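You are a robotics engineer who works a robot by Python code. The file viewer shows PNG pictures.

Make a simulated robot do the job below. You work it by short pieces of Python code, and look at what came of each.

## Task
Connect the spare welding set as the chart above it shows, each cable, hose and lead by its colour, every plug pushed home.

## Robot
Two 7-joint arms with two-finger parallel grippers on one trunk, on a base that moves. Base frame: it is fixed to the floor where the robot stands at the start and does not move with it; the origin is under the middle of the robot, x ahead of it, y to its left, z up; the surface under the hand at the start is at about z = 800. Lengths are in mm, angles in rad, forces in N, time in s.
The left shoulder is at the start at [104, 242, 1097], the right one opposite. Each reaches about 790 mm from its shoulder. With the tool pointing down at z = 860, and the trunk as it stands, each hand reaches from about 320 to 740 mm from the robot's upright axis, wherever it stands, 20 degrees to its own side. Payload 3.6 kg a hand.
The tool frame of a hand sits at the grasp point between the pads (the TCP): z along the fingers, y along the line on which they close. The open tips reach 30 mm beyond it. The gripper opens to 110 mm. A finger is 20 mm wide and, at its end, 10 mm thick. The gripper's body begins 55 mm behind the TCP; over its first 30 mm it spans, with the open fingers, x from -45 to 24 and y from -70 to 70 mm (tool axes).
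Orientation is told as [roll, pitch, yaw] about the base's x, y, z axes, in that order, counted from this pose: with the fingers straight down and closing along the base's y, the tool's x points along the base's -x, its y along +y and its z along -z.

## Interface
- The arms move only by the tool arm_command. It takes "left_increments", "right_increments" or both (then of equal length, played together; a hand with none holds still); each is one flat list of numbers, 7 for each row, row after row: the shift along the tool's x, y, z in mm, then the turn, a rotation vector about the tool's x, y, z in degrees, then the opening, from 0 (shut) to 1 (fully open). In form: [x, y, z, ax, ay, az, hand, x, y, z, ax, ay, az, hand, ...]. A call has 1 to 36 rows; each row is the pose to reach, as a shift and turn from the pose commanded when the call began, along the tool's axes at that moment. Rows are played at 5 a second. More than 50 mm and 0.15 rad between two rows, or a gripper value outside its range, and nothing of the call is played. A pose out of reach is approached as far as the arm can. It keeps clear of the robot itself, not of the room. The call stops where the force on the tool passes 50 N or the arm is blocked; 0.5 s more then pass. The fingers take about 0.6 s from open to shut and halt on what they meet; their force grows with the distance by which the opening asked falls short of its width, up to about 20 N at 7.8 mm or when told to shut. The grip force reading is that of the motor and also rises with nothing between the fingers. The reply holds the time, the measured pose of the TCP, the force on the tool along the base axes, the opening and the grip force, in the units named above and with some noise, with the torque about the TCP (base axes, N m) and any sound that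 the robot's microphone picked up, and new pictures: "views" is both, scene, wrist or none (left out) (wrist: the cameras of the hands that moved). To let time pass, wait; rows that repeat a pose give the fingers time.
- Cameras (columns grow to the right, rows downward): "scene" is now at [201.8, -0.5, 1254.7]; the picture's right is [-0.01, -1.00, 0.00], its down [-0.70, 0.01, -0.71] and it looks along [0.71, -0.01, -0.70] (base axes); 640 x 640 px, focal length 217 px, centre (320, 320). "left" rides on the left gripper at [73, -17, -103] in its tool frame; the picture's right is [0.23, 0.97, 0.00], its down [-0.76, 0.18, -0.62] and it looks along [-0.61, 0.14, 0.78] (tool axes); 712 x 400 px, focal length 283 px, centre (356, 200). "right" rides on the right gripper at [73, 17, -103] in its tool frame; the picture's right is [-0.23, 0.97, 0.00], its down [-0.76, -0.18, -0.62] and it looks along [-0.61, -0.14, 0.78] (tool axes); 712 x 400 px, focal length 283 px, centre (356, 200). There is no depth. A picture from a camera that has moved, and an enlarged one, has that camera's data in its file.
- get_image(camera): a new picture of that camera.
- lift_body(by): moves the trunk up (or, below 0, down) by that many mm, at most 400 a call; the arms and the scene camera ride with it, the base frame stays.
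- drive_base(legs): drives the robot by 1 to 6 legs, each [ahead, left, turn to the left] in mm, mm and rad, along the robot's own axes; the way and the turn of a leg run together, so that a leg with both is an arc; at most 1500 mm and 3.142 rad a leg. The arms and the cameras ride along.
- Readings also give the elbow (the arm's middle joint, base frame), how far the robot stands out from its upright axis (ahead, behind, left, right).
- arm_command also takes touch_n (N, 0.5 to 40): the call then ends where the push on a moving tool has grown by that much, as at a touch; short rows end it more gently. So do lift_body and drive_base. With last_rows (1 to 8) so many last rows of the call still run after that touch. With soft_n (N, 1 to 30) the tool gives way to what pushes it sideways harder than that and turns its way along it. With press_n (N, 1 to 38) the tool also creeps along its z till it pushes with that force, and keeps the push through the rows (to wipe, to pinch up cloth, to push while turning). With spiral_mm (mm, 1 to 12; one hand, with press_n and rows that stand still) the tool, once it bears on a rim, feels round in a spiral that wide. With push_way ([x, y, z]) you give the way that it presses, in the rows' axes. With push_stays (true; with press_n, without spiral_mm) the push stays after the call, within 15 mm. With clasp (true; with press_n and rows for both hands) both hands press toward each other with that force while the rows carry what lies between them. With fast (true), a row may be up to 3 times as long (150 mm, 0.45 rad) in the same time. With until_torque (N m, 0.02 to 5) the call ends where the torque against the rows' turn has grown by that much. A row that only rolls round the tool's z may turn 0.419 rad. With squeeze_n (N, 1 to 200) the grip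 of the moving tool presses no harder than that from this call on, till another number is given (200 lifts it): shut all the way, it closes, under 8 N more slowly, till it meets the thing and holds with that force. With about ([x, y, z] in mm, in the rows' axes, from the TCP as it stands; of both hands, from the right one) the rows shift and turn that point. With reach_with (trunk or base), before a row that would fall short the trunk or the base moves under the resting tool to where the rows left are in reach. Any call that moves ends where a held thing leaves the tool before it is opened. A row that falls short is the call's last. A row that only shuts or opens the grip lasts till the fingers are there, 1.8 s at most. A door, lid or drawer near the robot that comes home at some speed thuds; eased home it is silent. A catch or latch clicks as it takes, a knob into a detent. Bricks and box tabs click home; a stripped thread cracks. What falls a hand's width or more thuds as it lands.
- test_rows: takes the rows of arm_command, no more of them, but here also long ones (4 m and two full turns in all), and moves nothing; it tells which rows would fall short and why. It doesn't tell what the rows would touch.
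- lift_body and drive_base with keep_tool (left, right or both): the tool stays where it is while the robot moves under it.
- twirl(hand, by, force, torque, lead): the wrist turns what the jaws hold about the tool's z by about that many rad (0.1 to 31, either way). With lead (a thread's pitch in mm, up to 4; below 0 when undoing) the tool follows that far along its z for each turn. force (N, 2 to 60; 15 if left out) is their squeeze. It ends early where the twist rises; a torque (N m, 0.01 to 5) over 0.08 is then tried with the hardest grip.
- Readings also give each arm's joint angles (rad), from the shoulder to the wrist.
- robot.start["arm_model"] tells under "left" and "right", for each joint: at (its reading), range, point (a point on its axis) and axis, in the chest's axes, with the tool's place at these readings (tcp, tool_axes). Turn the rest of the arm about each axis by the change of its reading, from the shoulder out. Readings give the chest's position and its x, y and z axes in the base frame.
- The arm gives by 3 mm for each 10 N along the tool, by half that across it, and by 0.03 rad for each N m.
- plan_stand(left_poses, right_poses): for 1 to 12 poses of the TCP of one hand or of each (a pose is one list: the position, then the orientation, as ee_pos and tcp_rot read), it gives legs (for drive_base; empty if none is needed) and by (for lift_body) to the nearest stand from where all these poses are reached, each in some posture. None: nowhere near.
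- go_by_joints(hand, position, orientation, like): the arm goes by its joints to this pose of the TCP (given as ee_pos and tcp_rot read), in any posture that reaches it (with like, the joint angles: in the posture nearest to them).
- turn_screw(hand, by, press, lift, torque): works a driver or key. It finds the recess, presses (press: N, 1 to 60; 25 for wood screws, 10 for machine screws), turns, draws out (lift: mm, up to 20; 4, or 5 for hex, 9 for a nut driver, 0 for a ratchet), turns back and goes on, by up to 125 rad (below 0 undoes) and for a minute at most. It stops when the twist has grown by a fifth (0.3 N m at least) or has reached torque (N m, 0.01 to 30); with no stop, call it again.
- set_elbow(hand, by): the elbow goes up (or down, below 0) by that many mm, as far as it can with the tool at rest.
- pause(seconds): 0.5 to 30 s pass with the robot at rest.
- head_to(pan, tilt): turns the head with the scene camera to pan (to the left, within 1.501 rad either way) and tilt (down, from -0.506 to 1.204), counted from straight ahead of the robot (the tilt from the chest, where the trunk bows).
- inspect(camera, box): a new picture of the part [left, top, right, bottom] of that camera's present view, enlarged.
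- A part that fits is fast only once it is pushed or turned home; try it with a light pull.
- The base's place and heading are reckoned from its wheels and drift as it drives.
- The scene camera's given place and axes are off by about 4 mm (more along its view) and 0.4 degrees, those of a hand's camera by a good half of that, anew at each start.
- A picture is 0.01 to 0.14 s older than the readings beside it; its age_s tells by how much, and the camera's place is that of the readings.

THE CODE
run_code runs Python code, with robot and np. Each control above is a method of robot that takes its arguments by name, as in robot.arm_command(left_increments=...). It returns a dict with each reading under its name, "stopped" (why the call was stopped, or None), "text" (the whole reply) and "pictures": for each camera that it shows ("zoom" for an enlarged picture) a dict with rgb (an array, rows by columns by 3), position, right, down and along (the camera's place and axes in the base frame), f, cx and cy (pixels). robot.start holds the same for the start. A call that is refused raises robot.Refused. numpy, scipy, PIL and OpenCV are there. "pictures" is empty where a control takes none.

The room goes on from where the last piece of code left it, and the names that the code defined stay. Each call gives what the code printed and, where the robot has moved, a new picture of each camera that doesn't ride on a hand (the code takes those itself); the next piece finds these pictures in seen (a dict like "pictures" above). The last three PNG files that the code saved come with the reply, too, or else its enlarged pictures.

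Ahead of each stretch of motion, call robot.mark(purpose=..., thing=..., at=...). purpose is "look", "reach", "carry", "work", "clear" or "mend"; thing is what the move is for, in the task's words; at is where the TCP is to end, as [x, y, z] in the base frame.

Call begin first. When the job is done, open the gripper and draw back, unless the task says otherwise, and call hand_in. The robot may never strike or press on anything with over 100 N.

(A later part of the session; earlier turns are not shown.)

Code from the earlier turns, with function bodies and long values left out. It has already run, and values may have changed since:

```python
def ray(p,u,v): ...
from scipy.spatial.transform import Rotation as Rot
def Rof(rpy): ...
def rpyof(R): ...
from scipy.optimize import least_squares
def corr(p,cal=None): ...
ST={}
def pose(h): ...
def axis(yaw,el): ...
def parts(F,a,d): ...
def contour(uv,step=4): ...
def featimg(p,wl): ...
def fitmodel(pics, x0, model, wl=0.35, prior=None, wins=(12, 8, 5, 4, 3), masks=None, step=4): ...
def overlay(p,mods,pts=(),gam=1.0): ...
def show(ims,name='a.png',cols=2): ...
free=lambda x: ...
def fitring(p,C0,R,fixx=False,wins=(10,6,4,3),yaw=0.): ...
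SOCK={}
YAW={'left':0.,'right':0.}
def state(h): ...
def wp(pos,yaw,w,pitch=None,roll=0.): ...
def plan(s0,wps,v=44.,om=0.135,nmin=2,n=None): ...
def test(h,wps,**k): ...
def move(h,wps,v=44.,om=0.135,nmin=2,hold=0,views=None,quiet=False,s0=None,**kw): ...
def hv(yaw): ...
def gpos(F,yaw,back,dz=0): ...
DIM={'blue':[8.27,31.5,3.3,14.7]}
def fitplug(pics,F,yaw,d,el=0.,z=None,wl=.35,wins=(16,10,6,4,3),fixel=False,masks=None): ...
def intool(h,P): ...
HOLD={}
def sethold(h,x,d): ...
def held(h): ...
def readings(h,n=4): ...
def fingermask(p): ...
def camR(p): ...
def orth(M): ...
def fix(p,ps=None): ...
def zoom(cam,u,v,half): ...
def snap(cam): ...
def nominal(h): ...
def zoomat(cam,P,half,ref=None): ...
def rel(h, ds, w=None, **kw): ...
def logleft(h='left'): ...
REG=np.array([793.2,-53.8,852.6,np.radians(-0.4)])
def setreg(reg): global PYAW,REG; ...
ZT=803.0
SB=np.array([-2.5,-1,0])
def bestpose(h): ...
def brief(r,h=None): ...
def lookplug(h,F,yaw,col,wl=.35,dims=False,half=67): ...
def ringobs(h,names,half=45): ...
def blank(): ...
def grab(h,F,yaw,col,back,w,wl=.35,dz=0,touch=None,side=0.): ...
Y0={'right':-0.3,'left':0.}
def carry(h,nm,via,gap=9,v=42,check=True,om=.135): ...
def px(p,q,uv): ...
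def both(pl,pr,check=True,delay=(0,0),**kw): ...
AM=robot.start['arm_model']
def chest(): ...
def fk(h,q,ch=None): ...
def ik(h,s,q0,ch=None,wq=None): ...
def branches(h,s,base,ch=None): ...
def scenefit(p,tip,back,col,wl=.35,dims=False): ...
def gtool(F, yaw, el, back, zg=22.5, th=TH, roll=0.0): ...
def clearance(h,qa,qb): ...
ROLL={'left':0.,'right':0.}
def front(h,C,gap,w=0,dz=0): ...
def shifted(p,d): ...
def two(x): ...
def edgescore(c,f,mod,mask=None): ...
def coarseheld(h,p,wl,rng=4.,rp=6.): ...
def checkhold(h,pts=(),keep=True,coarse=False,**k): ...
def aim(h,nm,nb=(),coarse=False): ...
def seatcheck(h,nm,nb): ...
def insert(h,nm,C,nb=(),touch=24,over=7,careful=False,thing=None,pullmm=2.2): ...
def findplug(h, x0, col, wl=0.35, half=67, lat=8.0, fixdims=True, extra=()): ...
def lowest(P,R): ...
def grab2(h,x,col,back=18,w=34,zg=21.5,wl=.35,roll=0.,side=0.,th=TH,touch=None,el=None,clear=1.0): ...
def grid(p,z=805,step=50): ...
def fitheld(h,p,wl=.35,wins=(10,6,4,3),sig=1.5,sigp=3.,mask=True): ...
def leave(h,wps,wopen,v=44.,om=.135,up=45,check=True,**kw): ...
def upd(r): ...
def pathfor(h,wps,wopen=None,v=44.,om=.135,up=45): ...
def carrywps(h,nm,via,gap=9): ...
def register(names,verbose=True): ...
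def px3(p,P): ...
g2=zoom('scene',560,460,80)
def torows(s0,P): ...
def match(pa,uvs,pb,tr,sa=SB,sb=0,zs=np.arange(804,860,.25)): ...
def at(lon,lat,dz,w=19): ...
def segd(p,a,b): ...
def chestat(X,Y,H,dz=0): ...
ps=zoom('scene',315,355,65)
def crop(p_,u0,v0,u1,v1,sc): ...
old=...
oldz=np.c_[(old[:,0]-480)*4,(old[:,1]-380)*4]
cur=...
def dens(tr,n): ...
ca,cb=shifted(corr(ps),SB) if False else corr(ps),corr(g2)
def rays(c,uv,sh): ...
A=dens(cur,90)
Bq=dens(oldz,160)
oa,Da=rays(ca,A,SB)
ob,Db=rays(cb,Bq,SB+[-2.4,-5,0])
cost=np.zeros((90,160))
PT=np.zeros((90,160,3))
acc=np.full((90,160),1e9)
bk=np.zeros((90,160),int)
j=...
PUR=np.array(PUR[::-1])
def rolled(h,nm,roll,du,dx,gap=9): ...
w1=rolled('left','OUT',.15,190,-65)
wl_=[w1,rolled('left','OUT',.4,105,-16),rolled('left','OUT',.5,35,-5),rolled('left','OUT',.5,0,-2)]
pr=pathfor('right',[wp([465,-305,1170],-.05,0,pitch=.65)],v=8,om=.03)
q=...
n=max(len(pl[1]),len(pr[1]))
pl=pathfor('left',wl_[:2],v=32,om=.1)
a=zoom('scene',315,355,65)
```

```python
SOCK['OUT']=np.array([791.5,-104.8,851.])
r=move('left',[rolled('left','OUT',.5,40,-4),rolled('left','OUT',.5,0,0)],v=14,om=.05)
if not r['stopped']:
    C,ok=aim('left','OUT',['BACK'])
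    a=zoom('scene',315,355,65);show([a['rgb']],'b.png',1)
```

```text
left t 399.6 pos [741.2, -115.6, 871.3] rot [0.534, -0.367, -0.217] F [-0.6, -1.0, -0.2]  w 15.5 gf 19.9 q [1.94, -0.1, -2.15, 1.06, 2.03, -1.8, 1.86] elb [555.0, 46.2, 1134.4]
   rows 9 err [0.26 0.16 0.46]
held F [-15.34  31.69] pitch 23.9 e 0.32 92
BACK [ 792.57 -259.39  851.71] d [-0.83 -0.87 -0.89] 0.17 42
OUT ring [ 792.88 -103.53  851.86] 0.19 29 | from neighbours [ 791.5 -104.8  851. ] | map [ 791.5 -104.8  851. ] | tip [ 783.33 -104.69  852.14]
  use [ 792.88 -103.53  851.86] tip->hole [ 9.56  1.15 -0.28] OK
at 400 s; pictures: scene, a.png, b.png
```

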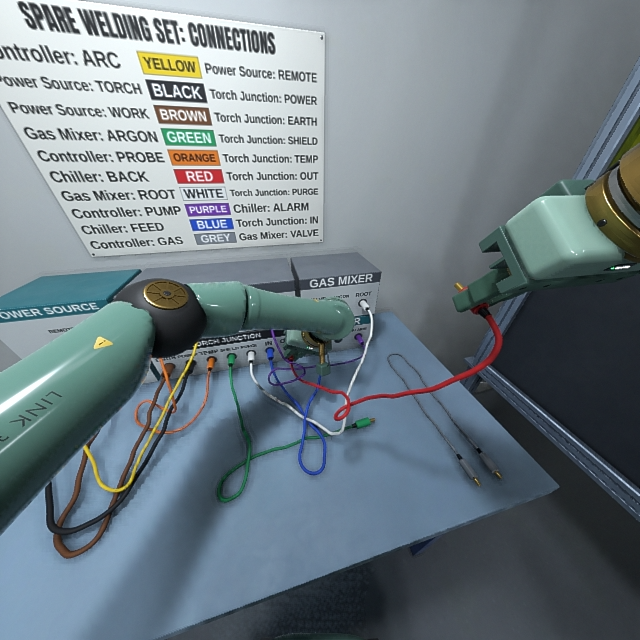

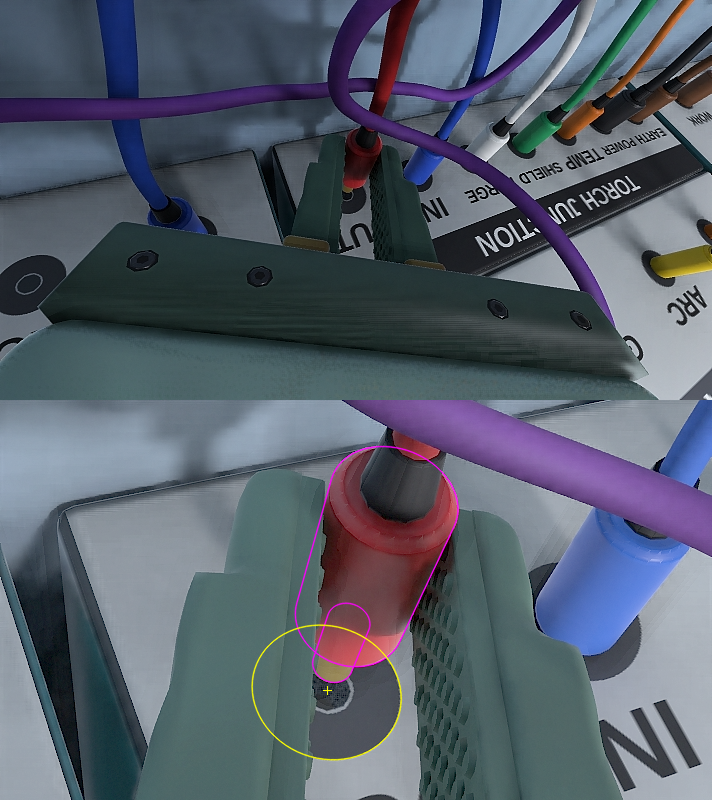

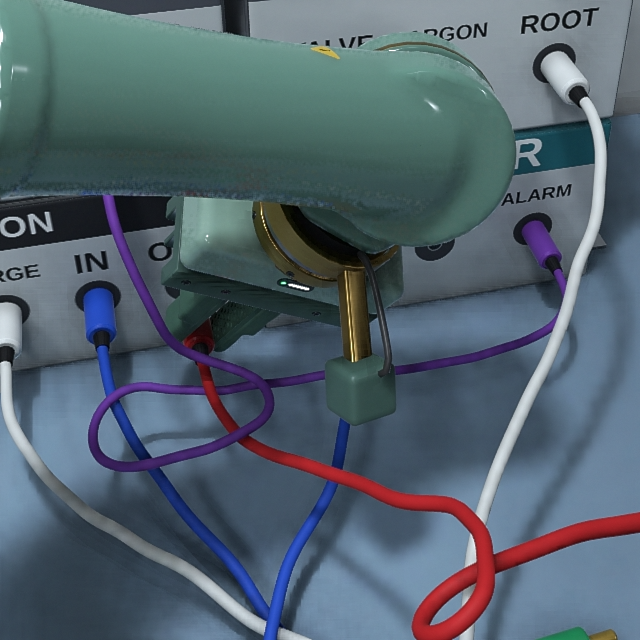

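```python
C[1]=-103.9
r=insert('left','OUT',C,['BACK'],touch=24,over=7)
a=zoom('scene',315,355,65);show([a['rgb'],zoomat('right',[760,-110,920],60)['rgb']],'b.png',1)
```

```text
left t 402.7 pos [765.4, -116.9, 873.3] rot [0.541, -0.349, -0.202] F [-20.2, 2.5, 3.5]  w 15.5 gf 19.7 q [1.88, -0.14, -2.13, 0.84, 2.03, -1.82, 1.72] elb [550.5, 34.5, 1114.0]
  STOP: None ['heard: snap']
  gap to panel 0.7
left t 403.8 pos [764.2, -116.8, 871.7] rot [0.544, -0.369, -0.213] F [5.0, -1.9, 0.6] [4.79, -1.88, 0.42] M [-0.04, -0.13, -0.08] w 15.5 | None []
held F [-15.34  31.75] pitch 24.2 e 0.31 83
at 404 s; pictures: scene, a.png, b.png
```

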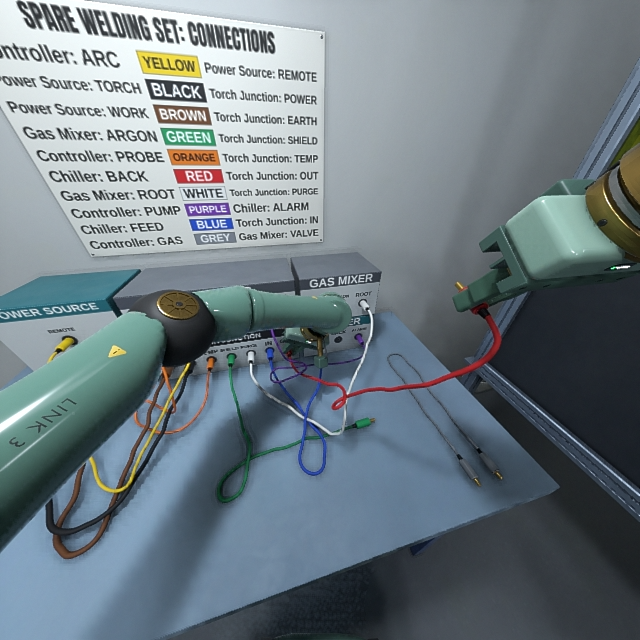

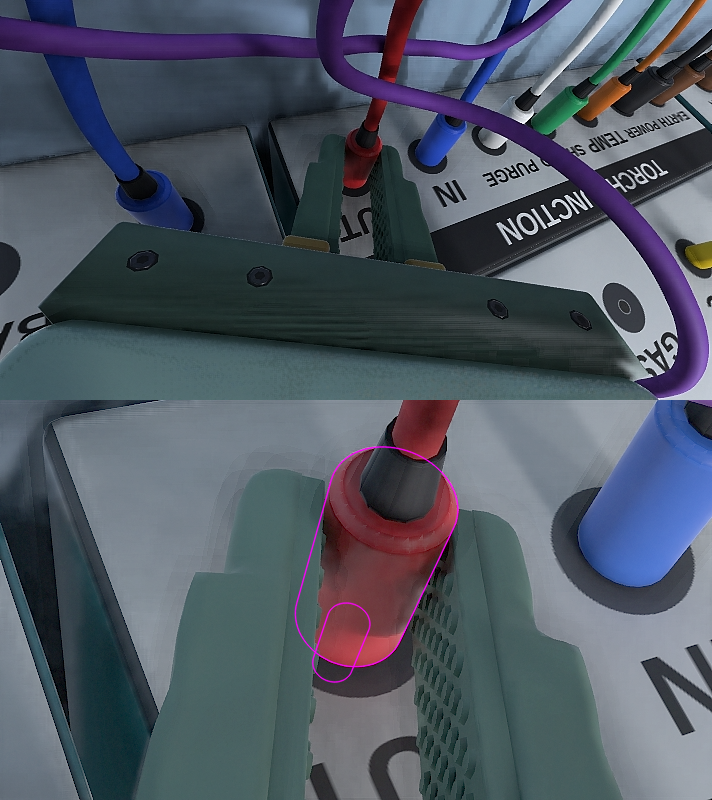

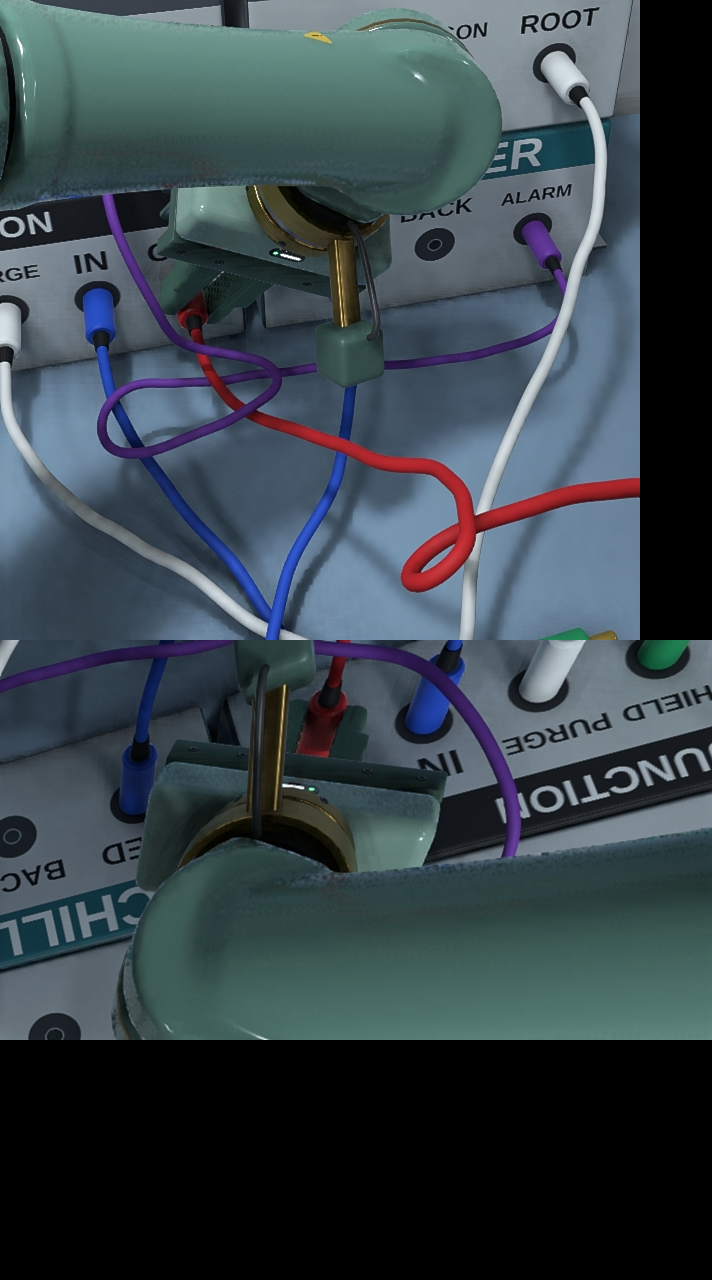

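```python
ROLL['right']=-.25
up1=rolled('left','OUT',.42,105,-8);up1[6]=27;w1b=w1.copy();w1b[6]=27;w1b[0]-=15
pl=pathfor('left',[up1,w1b,wp([585,110,1130],-.25,27,pitch=.5)],wopen=27,v=40,up=40)
pr=pathfor('right',[wp([600,-275,1110],0,0,pitch=.5,roll=-.1),rolled('right','BACK',-.25,105,-18)],v=34,om=.1)
print(len(pl[1]),len(pr[1]))
robot.mark(purpose='carry',thing='red plug to BACK',at=front('right',SOCK['BACK'],9)[:3].tolist())
r=both(pl,pr,delay=(0,8))
if r and not r['stopped']:
    ROLL['left']=0.;bestpose('right');_=checkhold('right',sig=1.0);o_=ringobs('right',['BACK'])
    a=zoom('scene',315,375,75);show([a['rgb']],'b.png',1)
```

```text
15 12
left t 409.0 pos [585.7, 109.3, 1129.4] rot [-0.003, -0.492, -0.249] F [0.0, 0.6, -0.1]  w 26.4 gf 0.1 q [2.66, 1.11, -1.76, 2.29, 2.4, -1.91, 1.78] elb [445.7, 406.0, 1225.9]
right t 409.0 pos [724.6, -229.7, 972.1] rot [-0.278, -0.398, 0.109] F [-0.4, 0.7, -0.2]  w 15.4 gf 20.2 q [2.04, 0.16, -1.82, 1.34, 1.86, -1.64, 1.4] elb [440.7, -387.3, 1171.5]
rows 20
held F [-16.06  26.58] pitch 22.1 e 0.47 103
BACK [ 792.69 -259.05  851.36] d [-0.71 -0.53 -1.24] 0.06 68
at 409 s; pictures: scene, a.png, b.png
```

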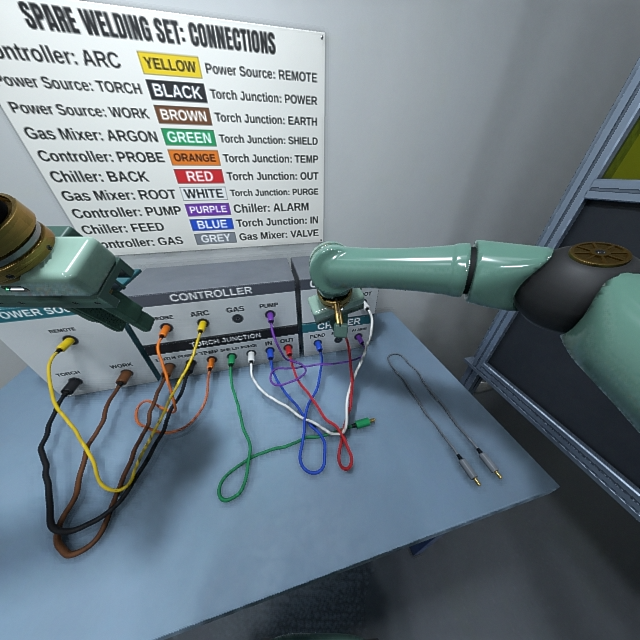

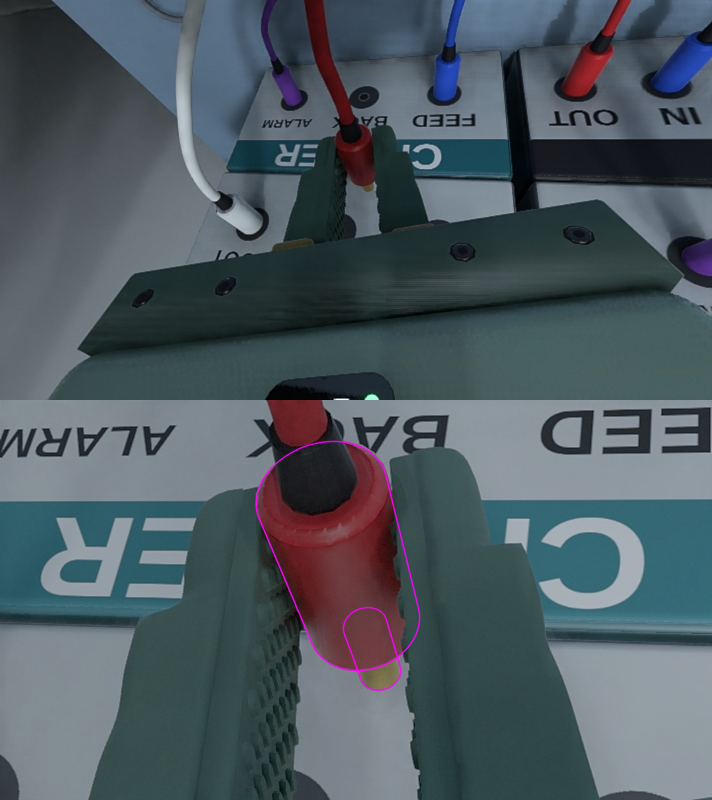

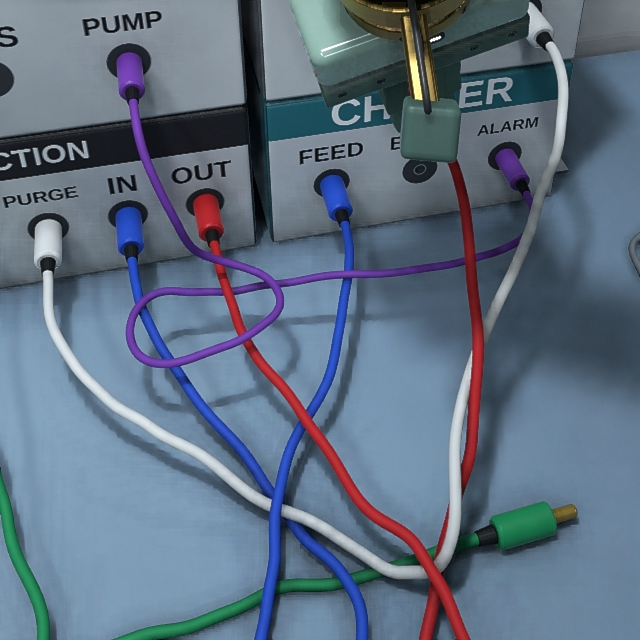

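```python
SOCK['BACK']=np.array([792.8,-259.,851.5])
r=move('right',[rolled('right','BACK',-.25,35,-6),rolled('right','BACK',-.25,0,0)],v=20,om=.06)
if not r['stopped']: C,ok=aim('right','BACK',[])
```

```text
right t 411.1 pos [744.7, -251.6, 866.3] rot [-0.267, -0.369, 0.096] F [-1.0, 0.0, -0.1]  w 15.4 gf 20.2 q [1.83, 0.14, -1.86, 1.19, 1.66, -1.48, 1.3] elb [453.7, -386.1, 1106.1]
   rows 7 err [ 0.47  2.41 -3.13]
held F [-16.16  26.63] pitch 21.9 e 0.49 100
BACK ring [ 793.18 -257.55  851.67] 0.08 35 | from neighbours [ 792.8 -259.   851.5] | map [ 792.8 -259.   851.5] | tip [ 783.88 -256.26  848.98]
  use [ 793.18 -257.55  851.67] tip->hole [ 9.3  -1.29  2.69] OK
at 411 s; pictures: scene, a.png
```

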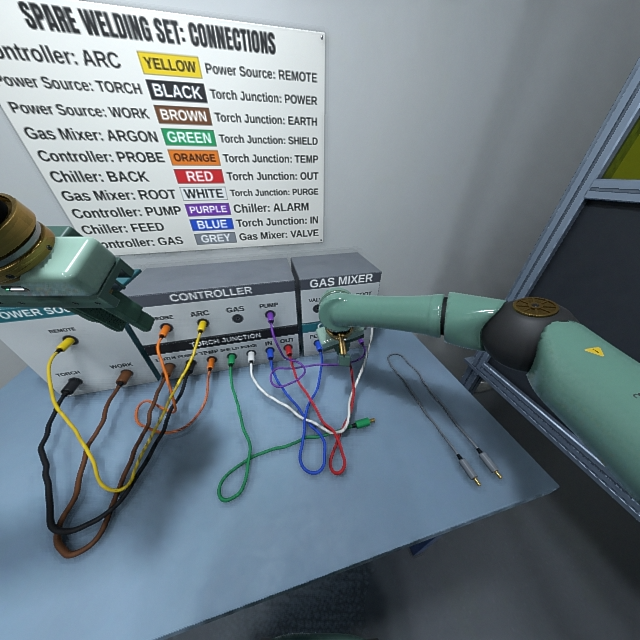

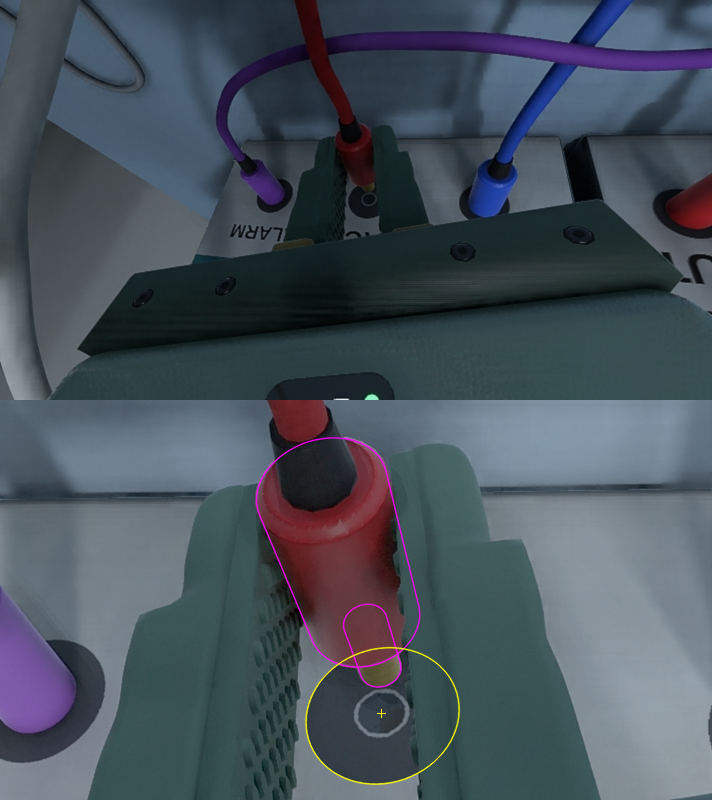

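```python
r=insert('right','BACK',C,[],touch=24,over=7,careful=True)
g=zoom('scene',355,428,25);gr=zoom('scene',483,468,30);show([g['rgb'],gr['rgb']],'b.png',2)
```

```text
right t 412.7 pos [757.1, -253.1, 872.0] rot [-0.263, -0.364, 0.102] F [-5.2, -0.4, -0.8]  w 15.4 gf 20.0 q [1.81, 0.11, -1.83, 1.09, 1.68, -1.47, 1.22] elb [455.5, -374.7, 1103.1]
  gap to panel 10.5
right t 414.4 pos [768.4, -252.9, 870.4] rot [-0.267, -0.35, 0.1] F [-25.1, -0.4, -1.9] None M [0.0, 0.46, -0.13] w 15.5 | None ['heard: snap']
  gap to panel 0.4
right t 415.3 pos [765.0, -253.5, 869.1] rot [-0.265, -0.376, 0.104] F [9.0, 1.9, -1.5] [9.97, 1.74, -0.95] M [0.01, -0.12, 0.12] w 15.4 | None []
held F [-16.    26.32] pitch 21.7 e 0.51 86
at 415 s; pictures: scene, a.png, b.png
```

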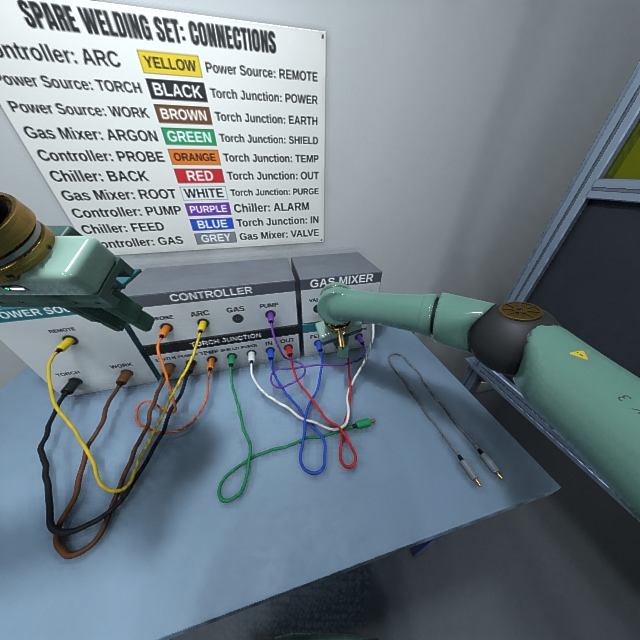

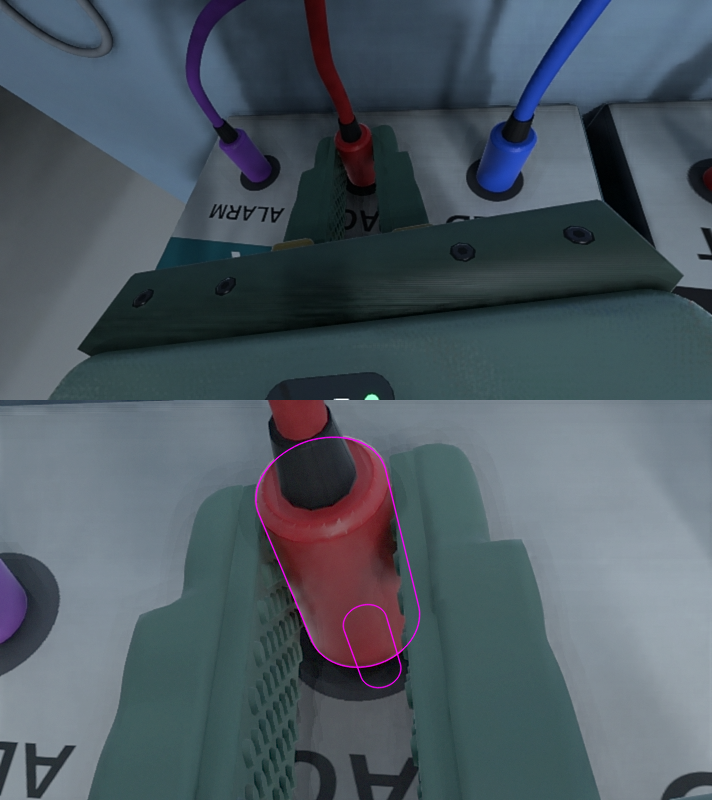

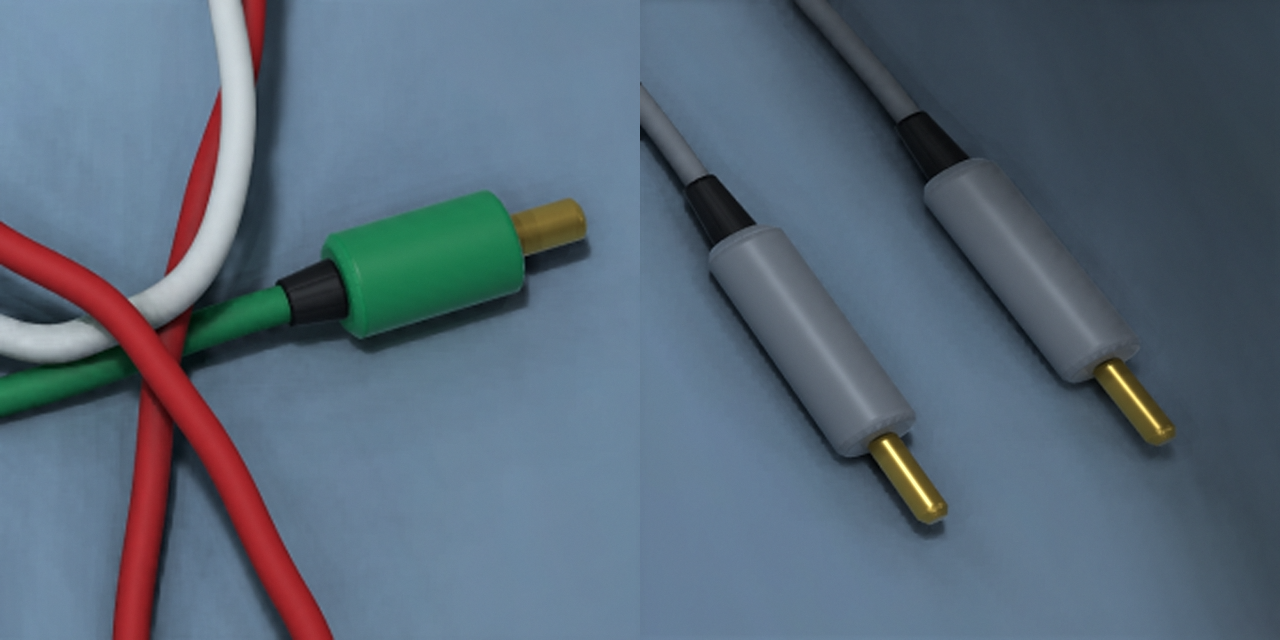

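```python
Fg,yg,d,m1=scenefit(g,(585,217),(338,288),'green',wl=.2)
Fa,ya_,d,m2=scenefit(gr,(297,517),(105,243),'grey',wl=.8)
Fb,yb_,d,m3=scenefit(gr,(525,440),(318,175),'grey',wl=.8)
show([overlay(g,[m1]),overlay(gr,[m2,m3])],'a.png',2)
ROLL['right']=-.25
up1=rolled('right','BACK',-.2,100,-10);up1[6]=28
s=wp(gpos(Fg,yg,18,52),yg,28);g_=wp(gpos(Fg,yg,18,0),yg,28);pull=wp([575,-440,870],yg,0,pitch=.55)
wps=[up1,wp([620,-265,1010],-.7,28),s,g_,pull]
test('right',wps)
q=np.array(ST['right_joint angles'])
for w in wps:
    q,e=ik('right',w,q);print(q,round(e,1),fk('right',q)[2][3])
```

```text
green F [ 547.   -254.97  811.49] yaw -87.4 e 0.49 154
grey F [ 398.1  -399.22  810.45] yaw 179.9 e 0.06 186
grey F [ 398.07 -447.07  810.45] yaw 179.8 e 0.09 185
22 right hand would fall short: row 17, 18, 19 (row 17: joint 3, 7 at its end (1 is at the shoulder); short by 39.0 mm and 0.017 rad; another posture of the arm reaches the last pose; with reach_with the robot looks for a place from which the rows are in reach)
[ 1.97  0.17 -1.73  1.27  1.86 -1.67  1.36] 0.0 [ 450.14 -390.08 1153.99]
[ 2.1   0.42 -1.69  1.81  2.08 -1.99  2.47] 0.0 [ 407.39 -459.91 1189.43]
[ 2.49 -0.19 -2.5   1.82  2.42 -1.14  2.99] 0.0 [ 415.81 -280.43 1279.81]
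[ 2.36 -0.22 -2.56  1.76  2.35 -1.08  2.99] 7.7 [ 437.17 -275.9  1242.67]
[ 2.31  0.4  -2.56  1.78  1.96 -1.41  2.9 ] 0.0 [ 391.82 -459.98 1225.92]
at 415 s; pictures: scene, a.png
```

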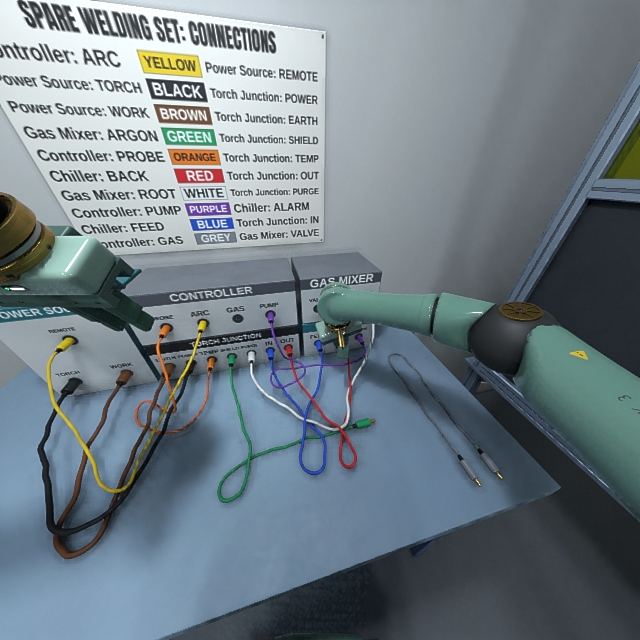

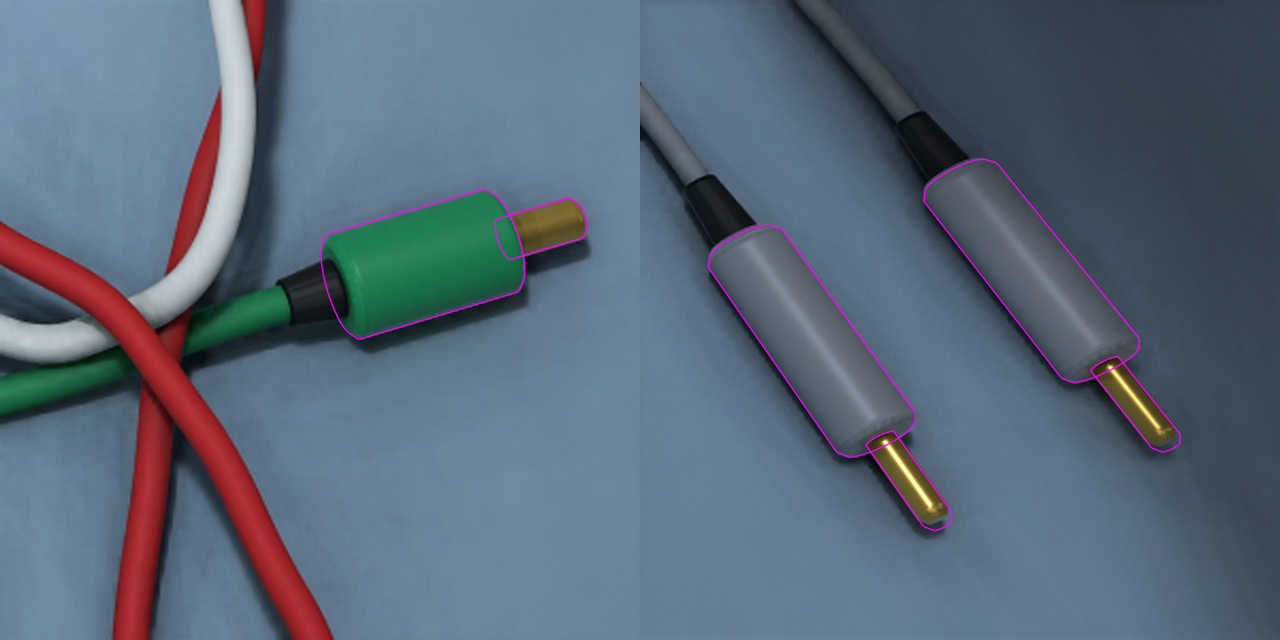

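```python
bx,by,bh=ST['robot x, y, heading'];cpos,cR=chest();ROLL['right']=0.
tg=dict(green=g_,pull=pull,ARGON=front('right',SOCK['ARGON'],-18),VALVE=front('right',SOCK['VALVE'],-18),GAS=front('right',SOCK['GAS'],-18),greyA=wp(gpos(Fa,np.pi,18),np.pi,28),greyB=wp(gpos(Fb,np.pi,18),np.pi,28))
for Y in (60,120,180,230):
    ch=chestat(116,Y,0);print('base y',Y)
    for nm,w in tg.items():
        q0=[2.15,.9,-2.05,1.8,2.0,-1.4,1.2-w[5]*(.9)]
        q,e=ik('right',w,q0,ch);print('  ',nm,q,round(e,1),fk('right',q,ch)[2][3].round())
ROLL['right']=-.25
```

```text
base y 60
   green [ 2.3   0.62 -2.56  2.02  2.01 -1.35  2.99] 39.0 [ 458. -351. 1209.]
   pull [ 2.1   1.28 -2.17  1.91  1.71 -1.91  2.82] 0.0 [ 329. -472. 1123.]
   ARGON [ 2.2   0.79 -2.    1.41  2.04 -1.37  0.99] 0.0 [ 441. -385. 1185.]
   VALVE [ 2.19  0.67 -1.98  1.45  2.02 -1.38  1.15] 0.0 [ 462. -355. 1192.]
   GAS [ 2.13  0.17 -1.91  1.22  2.07 -1.45  1.46] 0.0 [ 515. -208. 1197.]
   greyA [ 2.05  1.55 -2.16  1.99  2.3  -2.03 -2.03] 0.0 [ 248. -492. 1096.]
   greyB [ 2.05  1.6  -2.14  1.86  2.29 -2.08 -2.17] 0.0 [ 235. -493. 1093.]
base y 120
   green [ 2.3   0.86 -2.56  2.07  1.86 -1.47  2.99] 26.0 [ 416. -348. 1187.]
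   pull [ 2.1   1.36 -2.15  1.78  1.62 -1.81  2.59] 0.0 [ 305. -421. 1115.]
   ARGON [ 2.2   0.87 -2.01  1.33  2.08 -1.37  0.82] 0.0 [ 424. -344. 1179.]
   VALVE [ 2.2   0.78 -2.    1.42  2.04 -1.37  1.  ] 0.0 [ 442. -322. 1186.]
   GAS [ 2.15  0.34 -1.93  1.34  2.04 -1.43  1.41] 0.0 [ 505. -199. 1200.]
   greyA [ 2.05  1.61 -2.13  1.82  2.29 -2.09 -2.21] 0.0 [ 233. -433. 1093.]
   greyB [ 2.05  1.61 -2.13  1.66  2.27 -2.1  -2.37] 0.0 [ 231. -433. 1092.]
base y 180
   green [ 2.31  1.05 -2.56  2.08  1.73 -1.58  2.99] 6.8 [ 374. -325. 1165.]
   pull [ 2.1   1.4  -2.15  1.62  1.57 -1.68  2.35] 0.0 [ 293. -364. 1112.]
   ARGON [ 2.19  0.92 -2.02  1.21  2.13 -1.37  0.63] 0.0 [ 414. -295. 1172.]
   VALVE [ 2.2   0.87 -2.01  1.34  2.07 -1.37  0.83] 0.0 [ 426. -282. 1179.]
   GAS [ 2.17  0.49 -1.95  1.42  2.02 -1.4   1.32] 0.0 [ 490. -184. 1198.]
   greyA [ 2.05  1.61 -2.13  1.62  2.27 -2.1  -2.42] 0.0 [ 232. -373. 1093.]
   greyB [ 2.05  1.58 -2.15  1.42  2.25 -2.07 -2.6 ] 0.0 [ 241. -373. 1095.]
base y 230
   green [ 2.05  1.29 -2.21  2.03  1.68 -1.79  2.9 ] 0.0 [ 326. -304. 1115.]
   pull [ 2.09  1.4  -2.15  1.44  1.55 -1.56  2.15] 0.0 [ 293. -314. 1111.]
   ARGON [ 2.17  0.94 -2.03  1.05  2.2  -1.38  0.45] 0.0 [ 412. -248. 1167.]
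   VALVE [ 2.19  0.91 -2.02  1.25  2.12 -1.37  0.68] 0.0 [ 416. -243. 1174.]
   GAS [ 2.18  0.6  -1.97  1.44  2.02 -1.39  1.23] 0.0 [ 474. -165. 1195.]
   greyA [ 2.05  1.57 -2.15  1.41  2.25 -2.06 -2.61] 0.0 [ 242. -323. 1095.]
   greyB [ 2.03  1.5  -2.19  1.17  2.25 -1.99 -2.84] 0.0 [ 264. -320. 1098.]
at 415 s; pictures: none, as the robot has not moved
```

```python
def manifold(h,w,ch,q0,q3s):
    out=[];q=np.array(q0,float);lo,hi=np.array(AM[h]['range']).T;Rt=Rof(w[3:6])
    for q3 in q3s:
        def res(v):
            qq=np.r_[v[:2],q3,v[2:]];P_,R_,_=fk(h,qq,ch);return np.r_[P_-w[:3],Rot.from_matrix(R_@Rt.T).as_rotvec()*200]
        o=least_squares(res,np.delete(q,2));q=np.r_[o.x[:2],q3,o.x[2:]]
        print('   ',q,round(np.linalg.norm(o.fun),1),'ok' if np.all((q>lo)&(q<hi)) else 'LIMIT',fk(h,q,ch)[2][3].round())
for B in ((115,-35,-.242),(116,60,0),(116,140,0),(116,180,0)):
    print(B);manifold('right',g_,chestat(*B),[2.0,.5,-2.1,2.0,1.8,-1.7,3.3],(-2.5,-2.1,-1.7,-1.3,-.9,-.5))
```

```text
(115, -35, -0.242)
    [ 2.31 -0.17 -2.5   1.77  2.26 -1.16  3.12] 0.0 LIMIT [ 441. -291. 1234.]
    [ 1.98  0.13 -2.1   1.77  2.09 -1.76  3.43] 0.0 LIMIT [ 453. -383. 1147.]
    [ 1.63  0.25 -1.7   1.77  2.11 -2.35  3.69] 0.0 LIMIT [ 439. -414. 1048.]
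    [ 1.29  0.27 -1.3   1.79  2.47 -3.14  4.18] 16.1 LIMIT [ 406. -412.  959.]
    [ 0.92  0.21 -0.9   1.85  2.   -3.14  3.78] 61.6 LIMIT [ 349. -387.  876.]
    [ 0.47 -0.41 -0.5   1.82  0.68 -3.14  2.91] 26.0 LIMIT [ 279. -181.  838.]
(116, 60, 0)
    [ 2.25  0.62 -2.5   2.13  1.88 -1.49  3.36] 0.0 LIMIT [ 465. -348. 1198.]
    [ 1.94  0.82 -2.1   2.13  1.92 -1.92  3.48] 0.0 LIMIT [ 447. -393. 1123.]
    [ 1.61  0.9  -1.7   2.13  1.99 -2.28  3.61] 0.0 LIMIT [ 429. -407. 1060.]
    [ 1.27  0.88 -1.3   2.13  2.17 -2.7   3.82] 0.0 LIMIT [ 410. -404. 1000.]
    [ 0.94  0.85 -0.9   2.16  2.42 -3.14  4.05] 18.8 LIMIT [ 375. -401.  947.]
    [ 0.61  0.76 -0.5   2.22  2.19 -3.14  3.78] 47.7 LIMIT [ 327. -386.  894.]
(116, 140, 0)
    [ 2.25  0.93 -2.5   2.13  1.77 -1.61  3.18] 0.0 LIMIT [ 406. -341. 1171.]
    [ 1.94  1.08 -2.1   2.13  1.8  -1.91  3.24] 0.0 LIMIT [ 386. -364. 1114.]
    [ 1.61  1.13 -1.7   2.13  1.84 -2.14  3.29] 0.0 LIMIT [ 372. -371. 1071.]
    [ 1.27  1.12 -1.3   2.13  1.89 -2.37  3.36] 0.0 LIMIT [ 359. -370. 1030.]
    [ 0.95  1.04 -0.9   2.13  2.02 -2.69  3.5 ] 0.0 LIMIT [ 346. -359.  982.]
    [ 0.64  0.92 -0.5   2.15  2.26 -3.14  3.72] 13.5 LIMIT [ 319. -340.  930.]
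(116, 180, 0)
    [ 2.26  1.07 -2.5   2.09  1.72 -1.64  3.06] 0.0 LIMIT [ 374. -326. 1157.]
    [ 1.95  1.19 -2.1   2.09  1.74 -1.88  3.09] 0.0 LIMIT [ 356. -341. 1111.]
    [ 1.61  1.23 -1.7   2.09  1.77 -2.06  3.13] 0.0 LIMIT [ 344. -346. 1076.]
    [ 1.27  1.22 -1.3   2.09  1.79 -2.22  3.16] 0.0 LIMIT [ 334. -345. 1044.]
    [ 0.94  1.16 -0.9   2.09  1.84 -2.44  3.22] 0.0 LIMIT [ 324. -338. 1005.]
    [ 0.65  0.99 -0.5   2.09  2.03 -2.88  3.42] 0.0 LIMIT [ 313. -315.  948.]
at 415 s; pictures: none, as the robot has not moved
```

```python
ROLL['right']=-.25
s=wp(gpos(Fg,yg,18,60),yg,28)
robot.mark(purpose='reach',thing='second green plug',at=s[:3].tolist())
r=leave('right',[up1,wp([600,-238,1005],-.65,28)],27,up=40,v=40)
if r and not r['stopped']:
    bx,by,bh=ST['robot x, y, heading']
    r=upd(robot.drive_base(legs=[[0,0,float(-bh)],[0,float(248-by),0]],keep_tool='right'));brief(r);print(r['robot x, y, heading'],r['stopped'])
    for h_ in('left','right'): YAW[h_]=ST[h_+'_tcp_rot'][2]
    A_,B_=register(['GAS','VALVE','ARGON'])
    bestpose('right');o_=ringobs('right',['GAS','VALVE','ARGON'])
    test('right',[wp(gpos(Fg,yg,18,60),yg,28),g_,pull])
    show([snap('right')['rgb']],'a.png',1)
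```

```text
right t 419.1 pos [602.2, -237.5, 1005.4] rot [-0.005, -0.432, -0.654] F [-0.2, 0.3, 1.1]  w 27.5 gf 0.1 q [2.33, 0.33, -1.93, 1.86, 2.1, -1.68, 2.39] elb [394.7, -428.0, 1247.9]
   rows 11 err [2.2 0.5 0.4]
left t 427.5 pos [535.2, 502.9, 1129.9] rot [-0.003, -0.49, 0.001] F [-0.3, 0.0, -0.5]  w 26.4 gf 0.1 q [2.66, 1.1, -1.75, 2.29, 2.41, -1.91, 1.78] elb [325.0, 758.1, 1226.9]
right t 427.5 pos [601.4, -236.9, 1005.2] rot [-0.002, -0.432, -0.651] F [-0.2, -0.2, -0.1]  w 27.5 gf 0.1 q [2.5, 1.44, -2.08, 1.95, 1.91, -1.86, 1.72] elb [275.7, -295.9, 1133.3]
[109.9, 252.2, -0.001] None
GAS [-2.    5.3   0.01] 0.02 72
VALVE [-0.17  4.68 -1.07] 0.05 72
ARGON [-1.88  7.06  0.07] 0.03 72
VALVE [ 793.72 -188.43  973.18] d [ 0.26  6.   -0.42] 0.1 72
ARGON [1018.46 -336.86  878.41] d [225.06 -76.71 -95.19] 0.86 29
15 every row is in reach
at 428 s; pictures: scene, a.png
```

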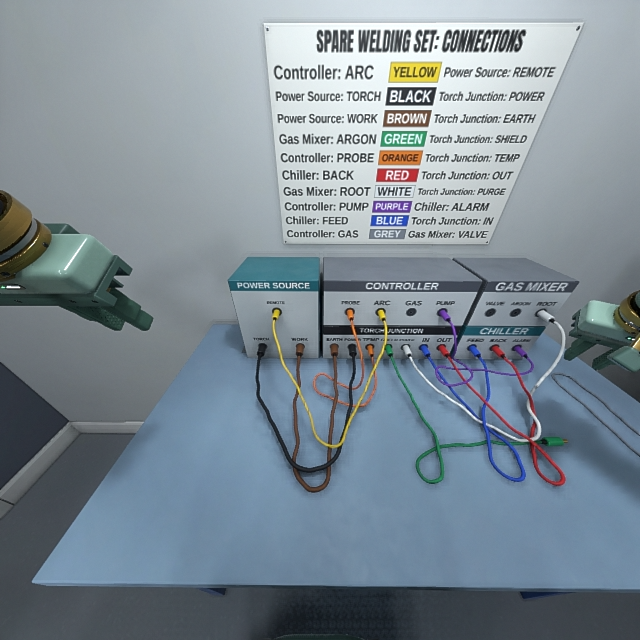

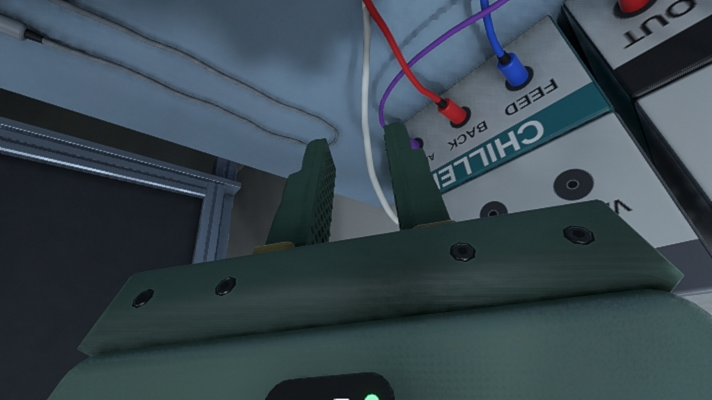

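```python
setreg(REG+[-.5,5.7,0,0]);Fg=Fg+[-.5,5.7,0];Fa=Fa+[-.5,5.7,0];Fb=Fb+[-.5,5.7,0]
s=wp(gpos(Fg,yg,18,58),yg,28)
robot.mark(purpose='reach',thing='second green plug',at=s[:3].tolist())
r=move('right',[wp([560,-225,955],-1.25,28),s],v=30,om=.125)
x,p=findplug('right',np.r_[Fg,yg,0],'green',wl=.2)
a=zoom('scene',545,420,60);show([a['rgb']],'b.png',1)
```

```text
right t 429.7 pos [545.5, -219.2, 889.4] rot [-0.002, -0.442, -1.526] F [-0.3, 0.0, 0.3]  w 27.5 gf 0.1 q [2.22, 1.36, -2.18, 2.06, 1.86, -1.99, 2.89] elb [302.2, -293.2, 1126.6]
   rows 9 err [ 0.26  2.3  -0.6 ]
plug [ 547.04 -249.08  811.16] [-87.52  -0.1 ] 0.04 101
at 430 s; pictures: scene, a.png, b.png
```

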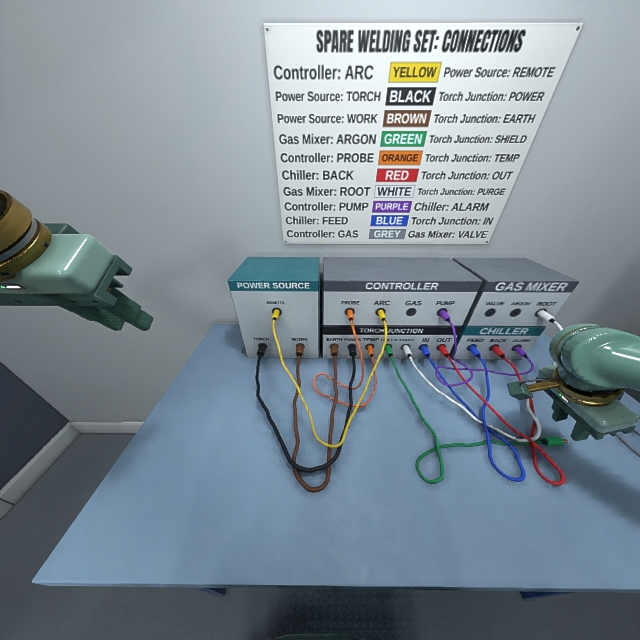

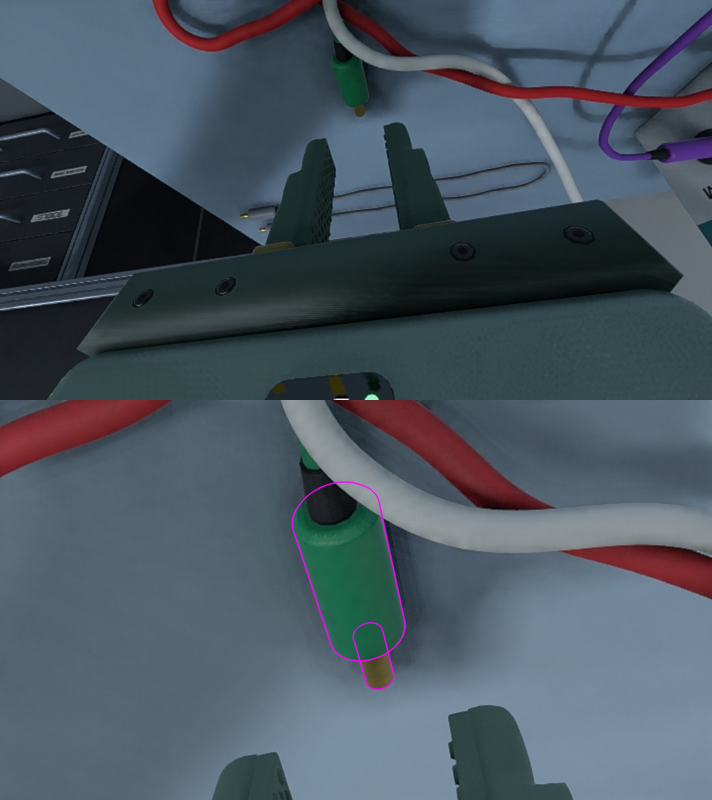

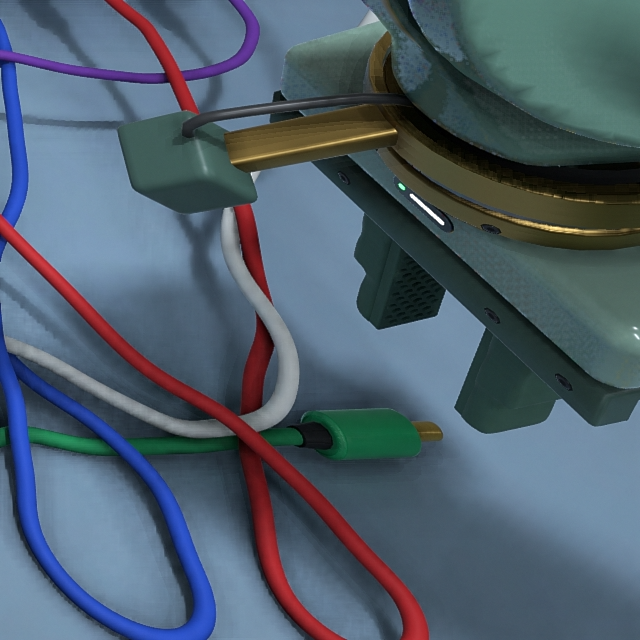

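```python
def grab3(h,x,col,w,wl,back=17.5,clear=0.,zg=21.):
    Pk,Rk=gtool(x[:3],x[3],x[4],back,zg);Pk[2]+=max(0,ZT+clear-lowest(Pk,Rk))
    s0=state(h);e=rpyof(Rk);e[2]+=2*np.pi*np.round((s0[5]-e[2])/(2*np.pi));t=np.r_[Pk,e,w];a=t.copy();a[2]+=14;t1=t.copy();t1[2]+=1
    robot.mark(purpose='reach',thing=col+' plug',at=Pk.tolist())
    r=move(h,[a,t1],v=22,om=.1);bestpose(h)
    if r['stopped'] or np.linalg.norm(r[h+'_contact_force'])>6: show([snap(h)['rgb']]);return None
    d=Pk-pose(h)[0];print('left to go',d)
    r=rel(h,[d,d],w=[w,0]);bestpose(h)
    Pn,Rn=pose(h);Fh=Rn.T@(x[:3]-Pn);Fh[1]=Y0[h]
    HOLD[h]=dict(F=Fh,a=Rn.T@axis(x[3],x[4]),d=DIM[col],wl=wl,col=col);print('expected',Fh)
    return checkhold(h,coarse=True,sig=1.5,sigp=4)
x[4]=0
_=grab3('right',x,'green',27,.2,back=17)
```

```text
right t 430.9 pos [548.1, -224.2, 832.6] rot [-0.002, -0.433, -1.524] F [0.6, -0.8, 0.9]  w 27.5 gf 0.0 q [2.04, 1.34, -2.16, 2.0, 1.68, -1.8, 2.83] elb [310.9, -287.3, 1105.2]
   rows 4 err [ 2.17 -0.97 -0.28]
left to go [-1.77  0.42 -1.02]
right t 431.6 pos [546.4, -224.6, 832.5] rot [0.002, -0.432, -1.525] F [2.1, 1.2, 2.0] None M [0.01, -0.05, 0.01] w 15.5 | None []
expected [-13.43  -0.35  30.46]
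coarse [-14.43  -0.35  30.46] 21.8
held F [-13.95  30.15] pitch 23.0 e 0.14 102
at 432 s; pictures: scene, a.png
```

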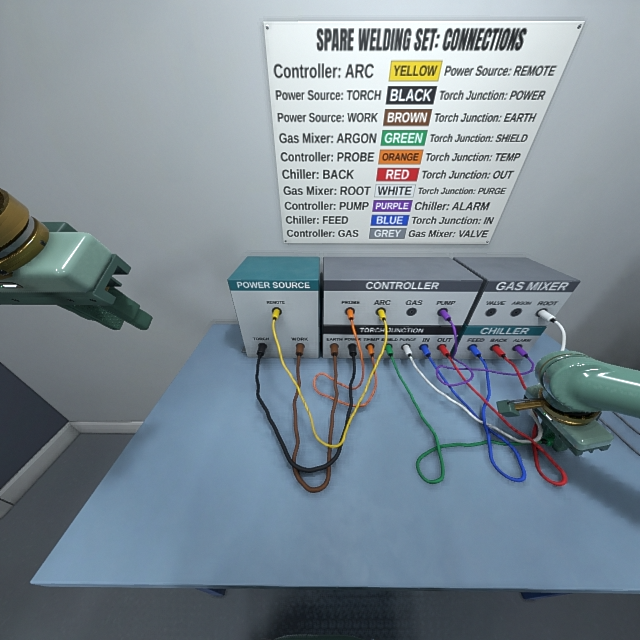

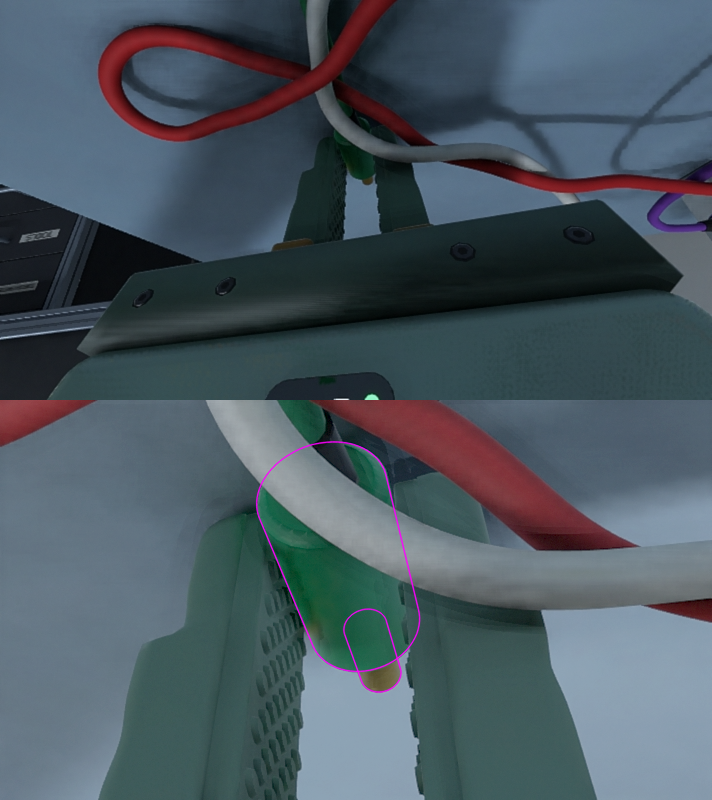

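```python
robot.mark(purpose='carry',thing='green plug to ARGON: draw slack through first',at=front('right',SOCK['ARGON'],9)[:3].tolist())
wps=[wp([548,-255,840],-1.5,0),wp([562,-335,848],-1.42,0)]
t=test('right',wps,v=16)
if 'every row is in reach' in t['text']:
    r=move('right',wps,v=16,hold=2);print(r.get('right_mean force'));bestpose('right')
    _=checkhold('right',sig=1.5,sigp=4)
    a=zoom('scene',490,425,95);show([a['rgb']],'b.png',1)
```

```text
9 every row is in reach
right t 433.9 pos [559.4, -334.9, 846.9] rot [0.003, -0.436, -1.426] F [-0.1, 1.0, 0.0] [0.01, 1.11, -0.47] w 15.4 gf 20.1 q [2.02, 1.48, -2.07, 1.74, 1.59, -1.64, 2.29] elb [272.5, -296.4, 1098.9]
   rows 11 err [-2.6  0.1 -1.1]
[0.01, 1.11, -0.47]
held F [-13.91  30.08] pitch 23.5 e 0.11 109
at 434 s; pictures: scene, a.png, b.png
```

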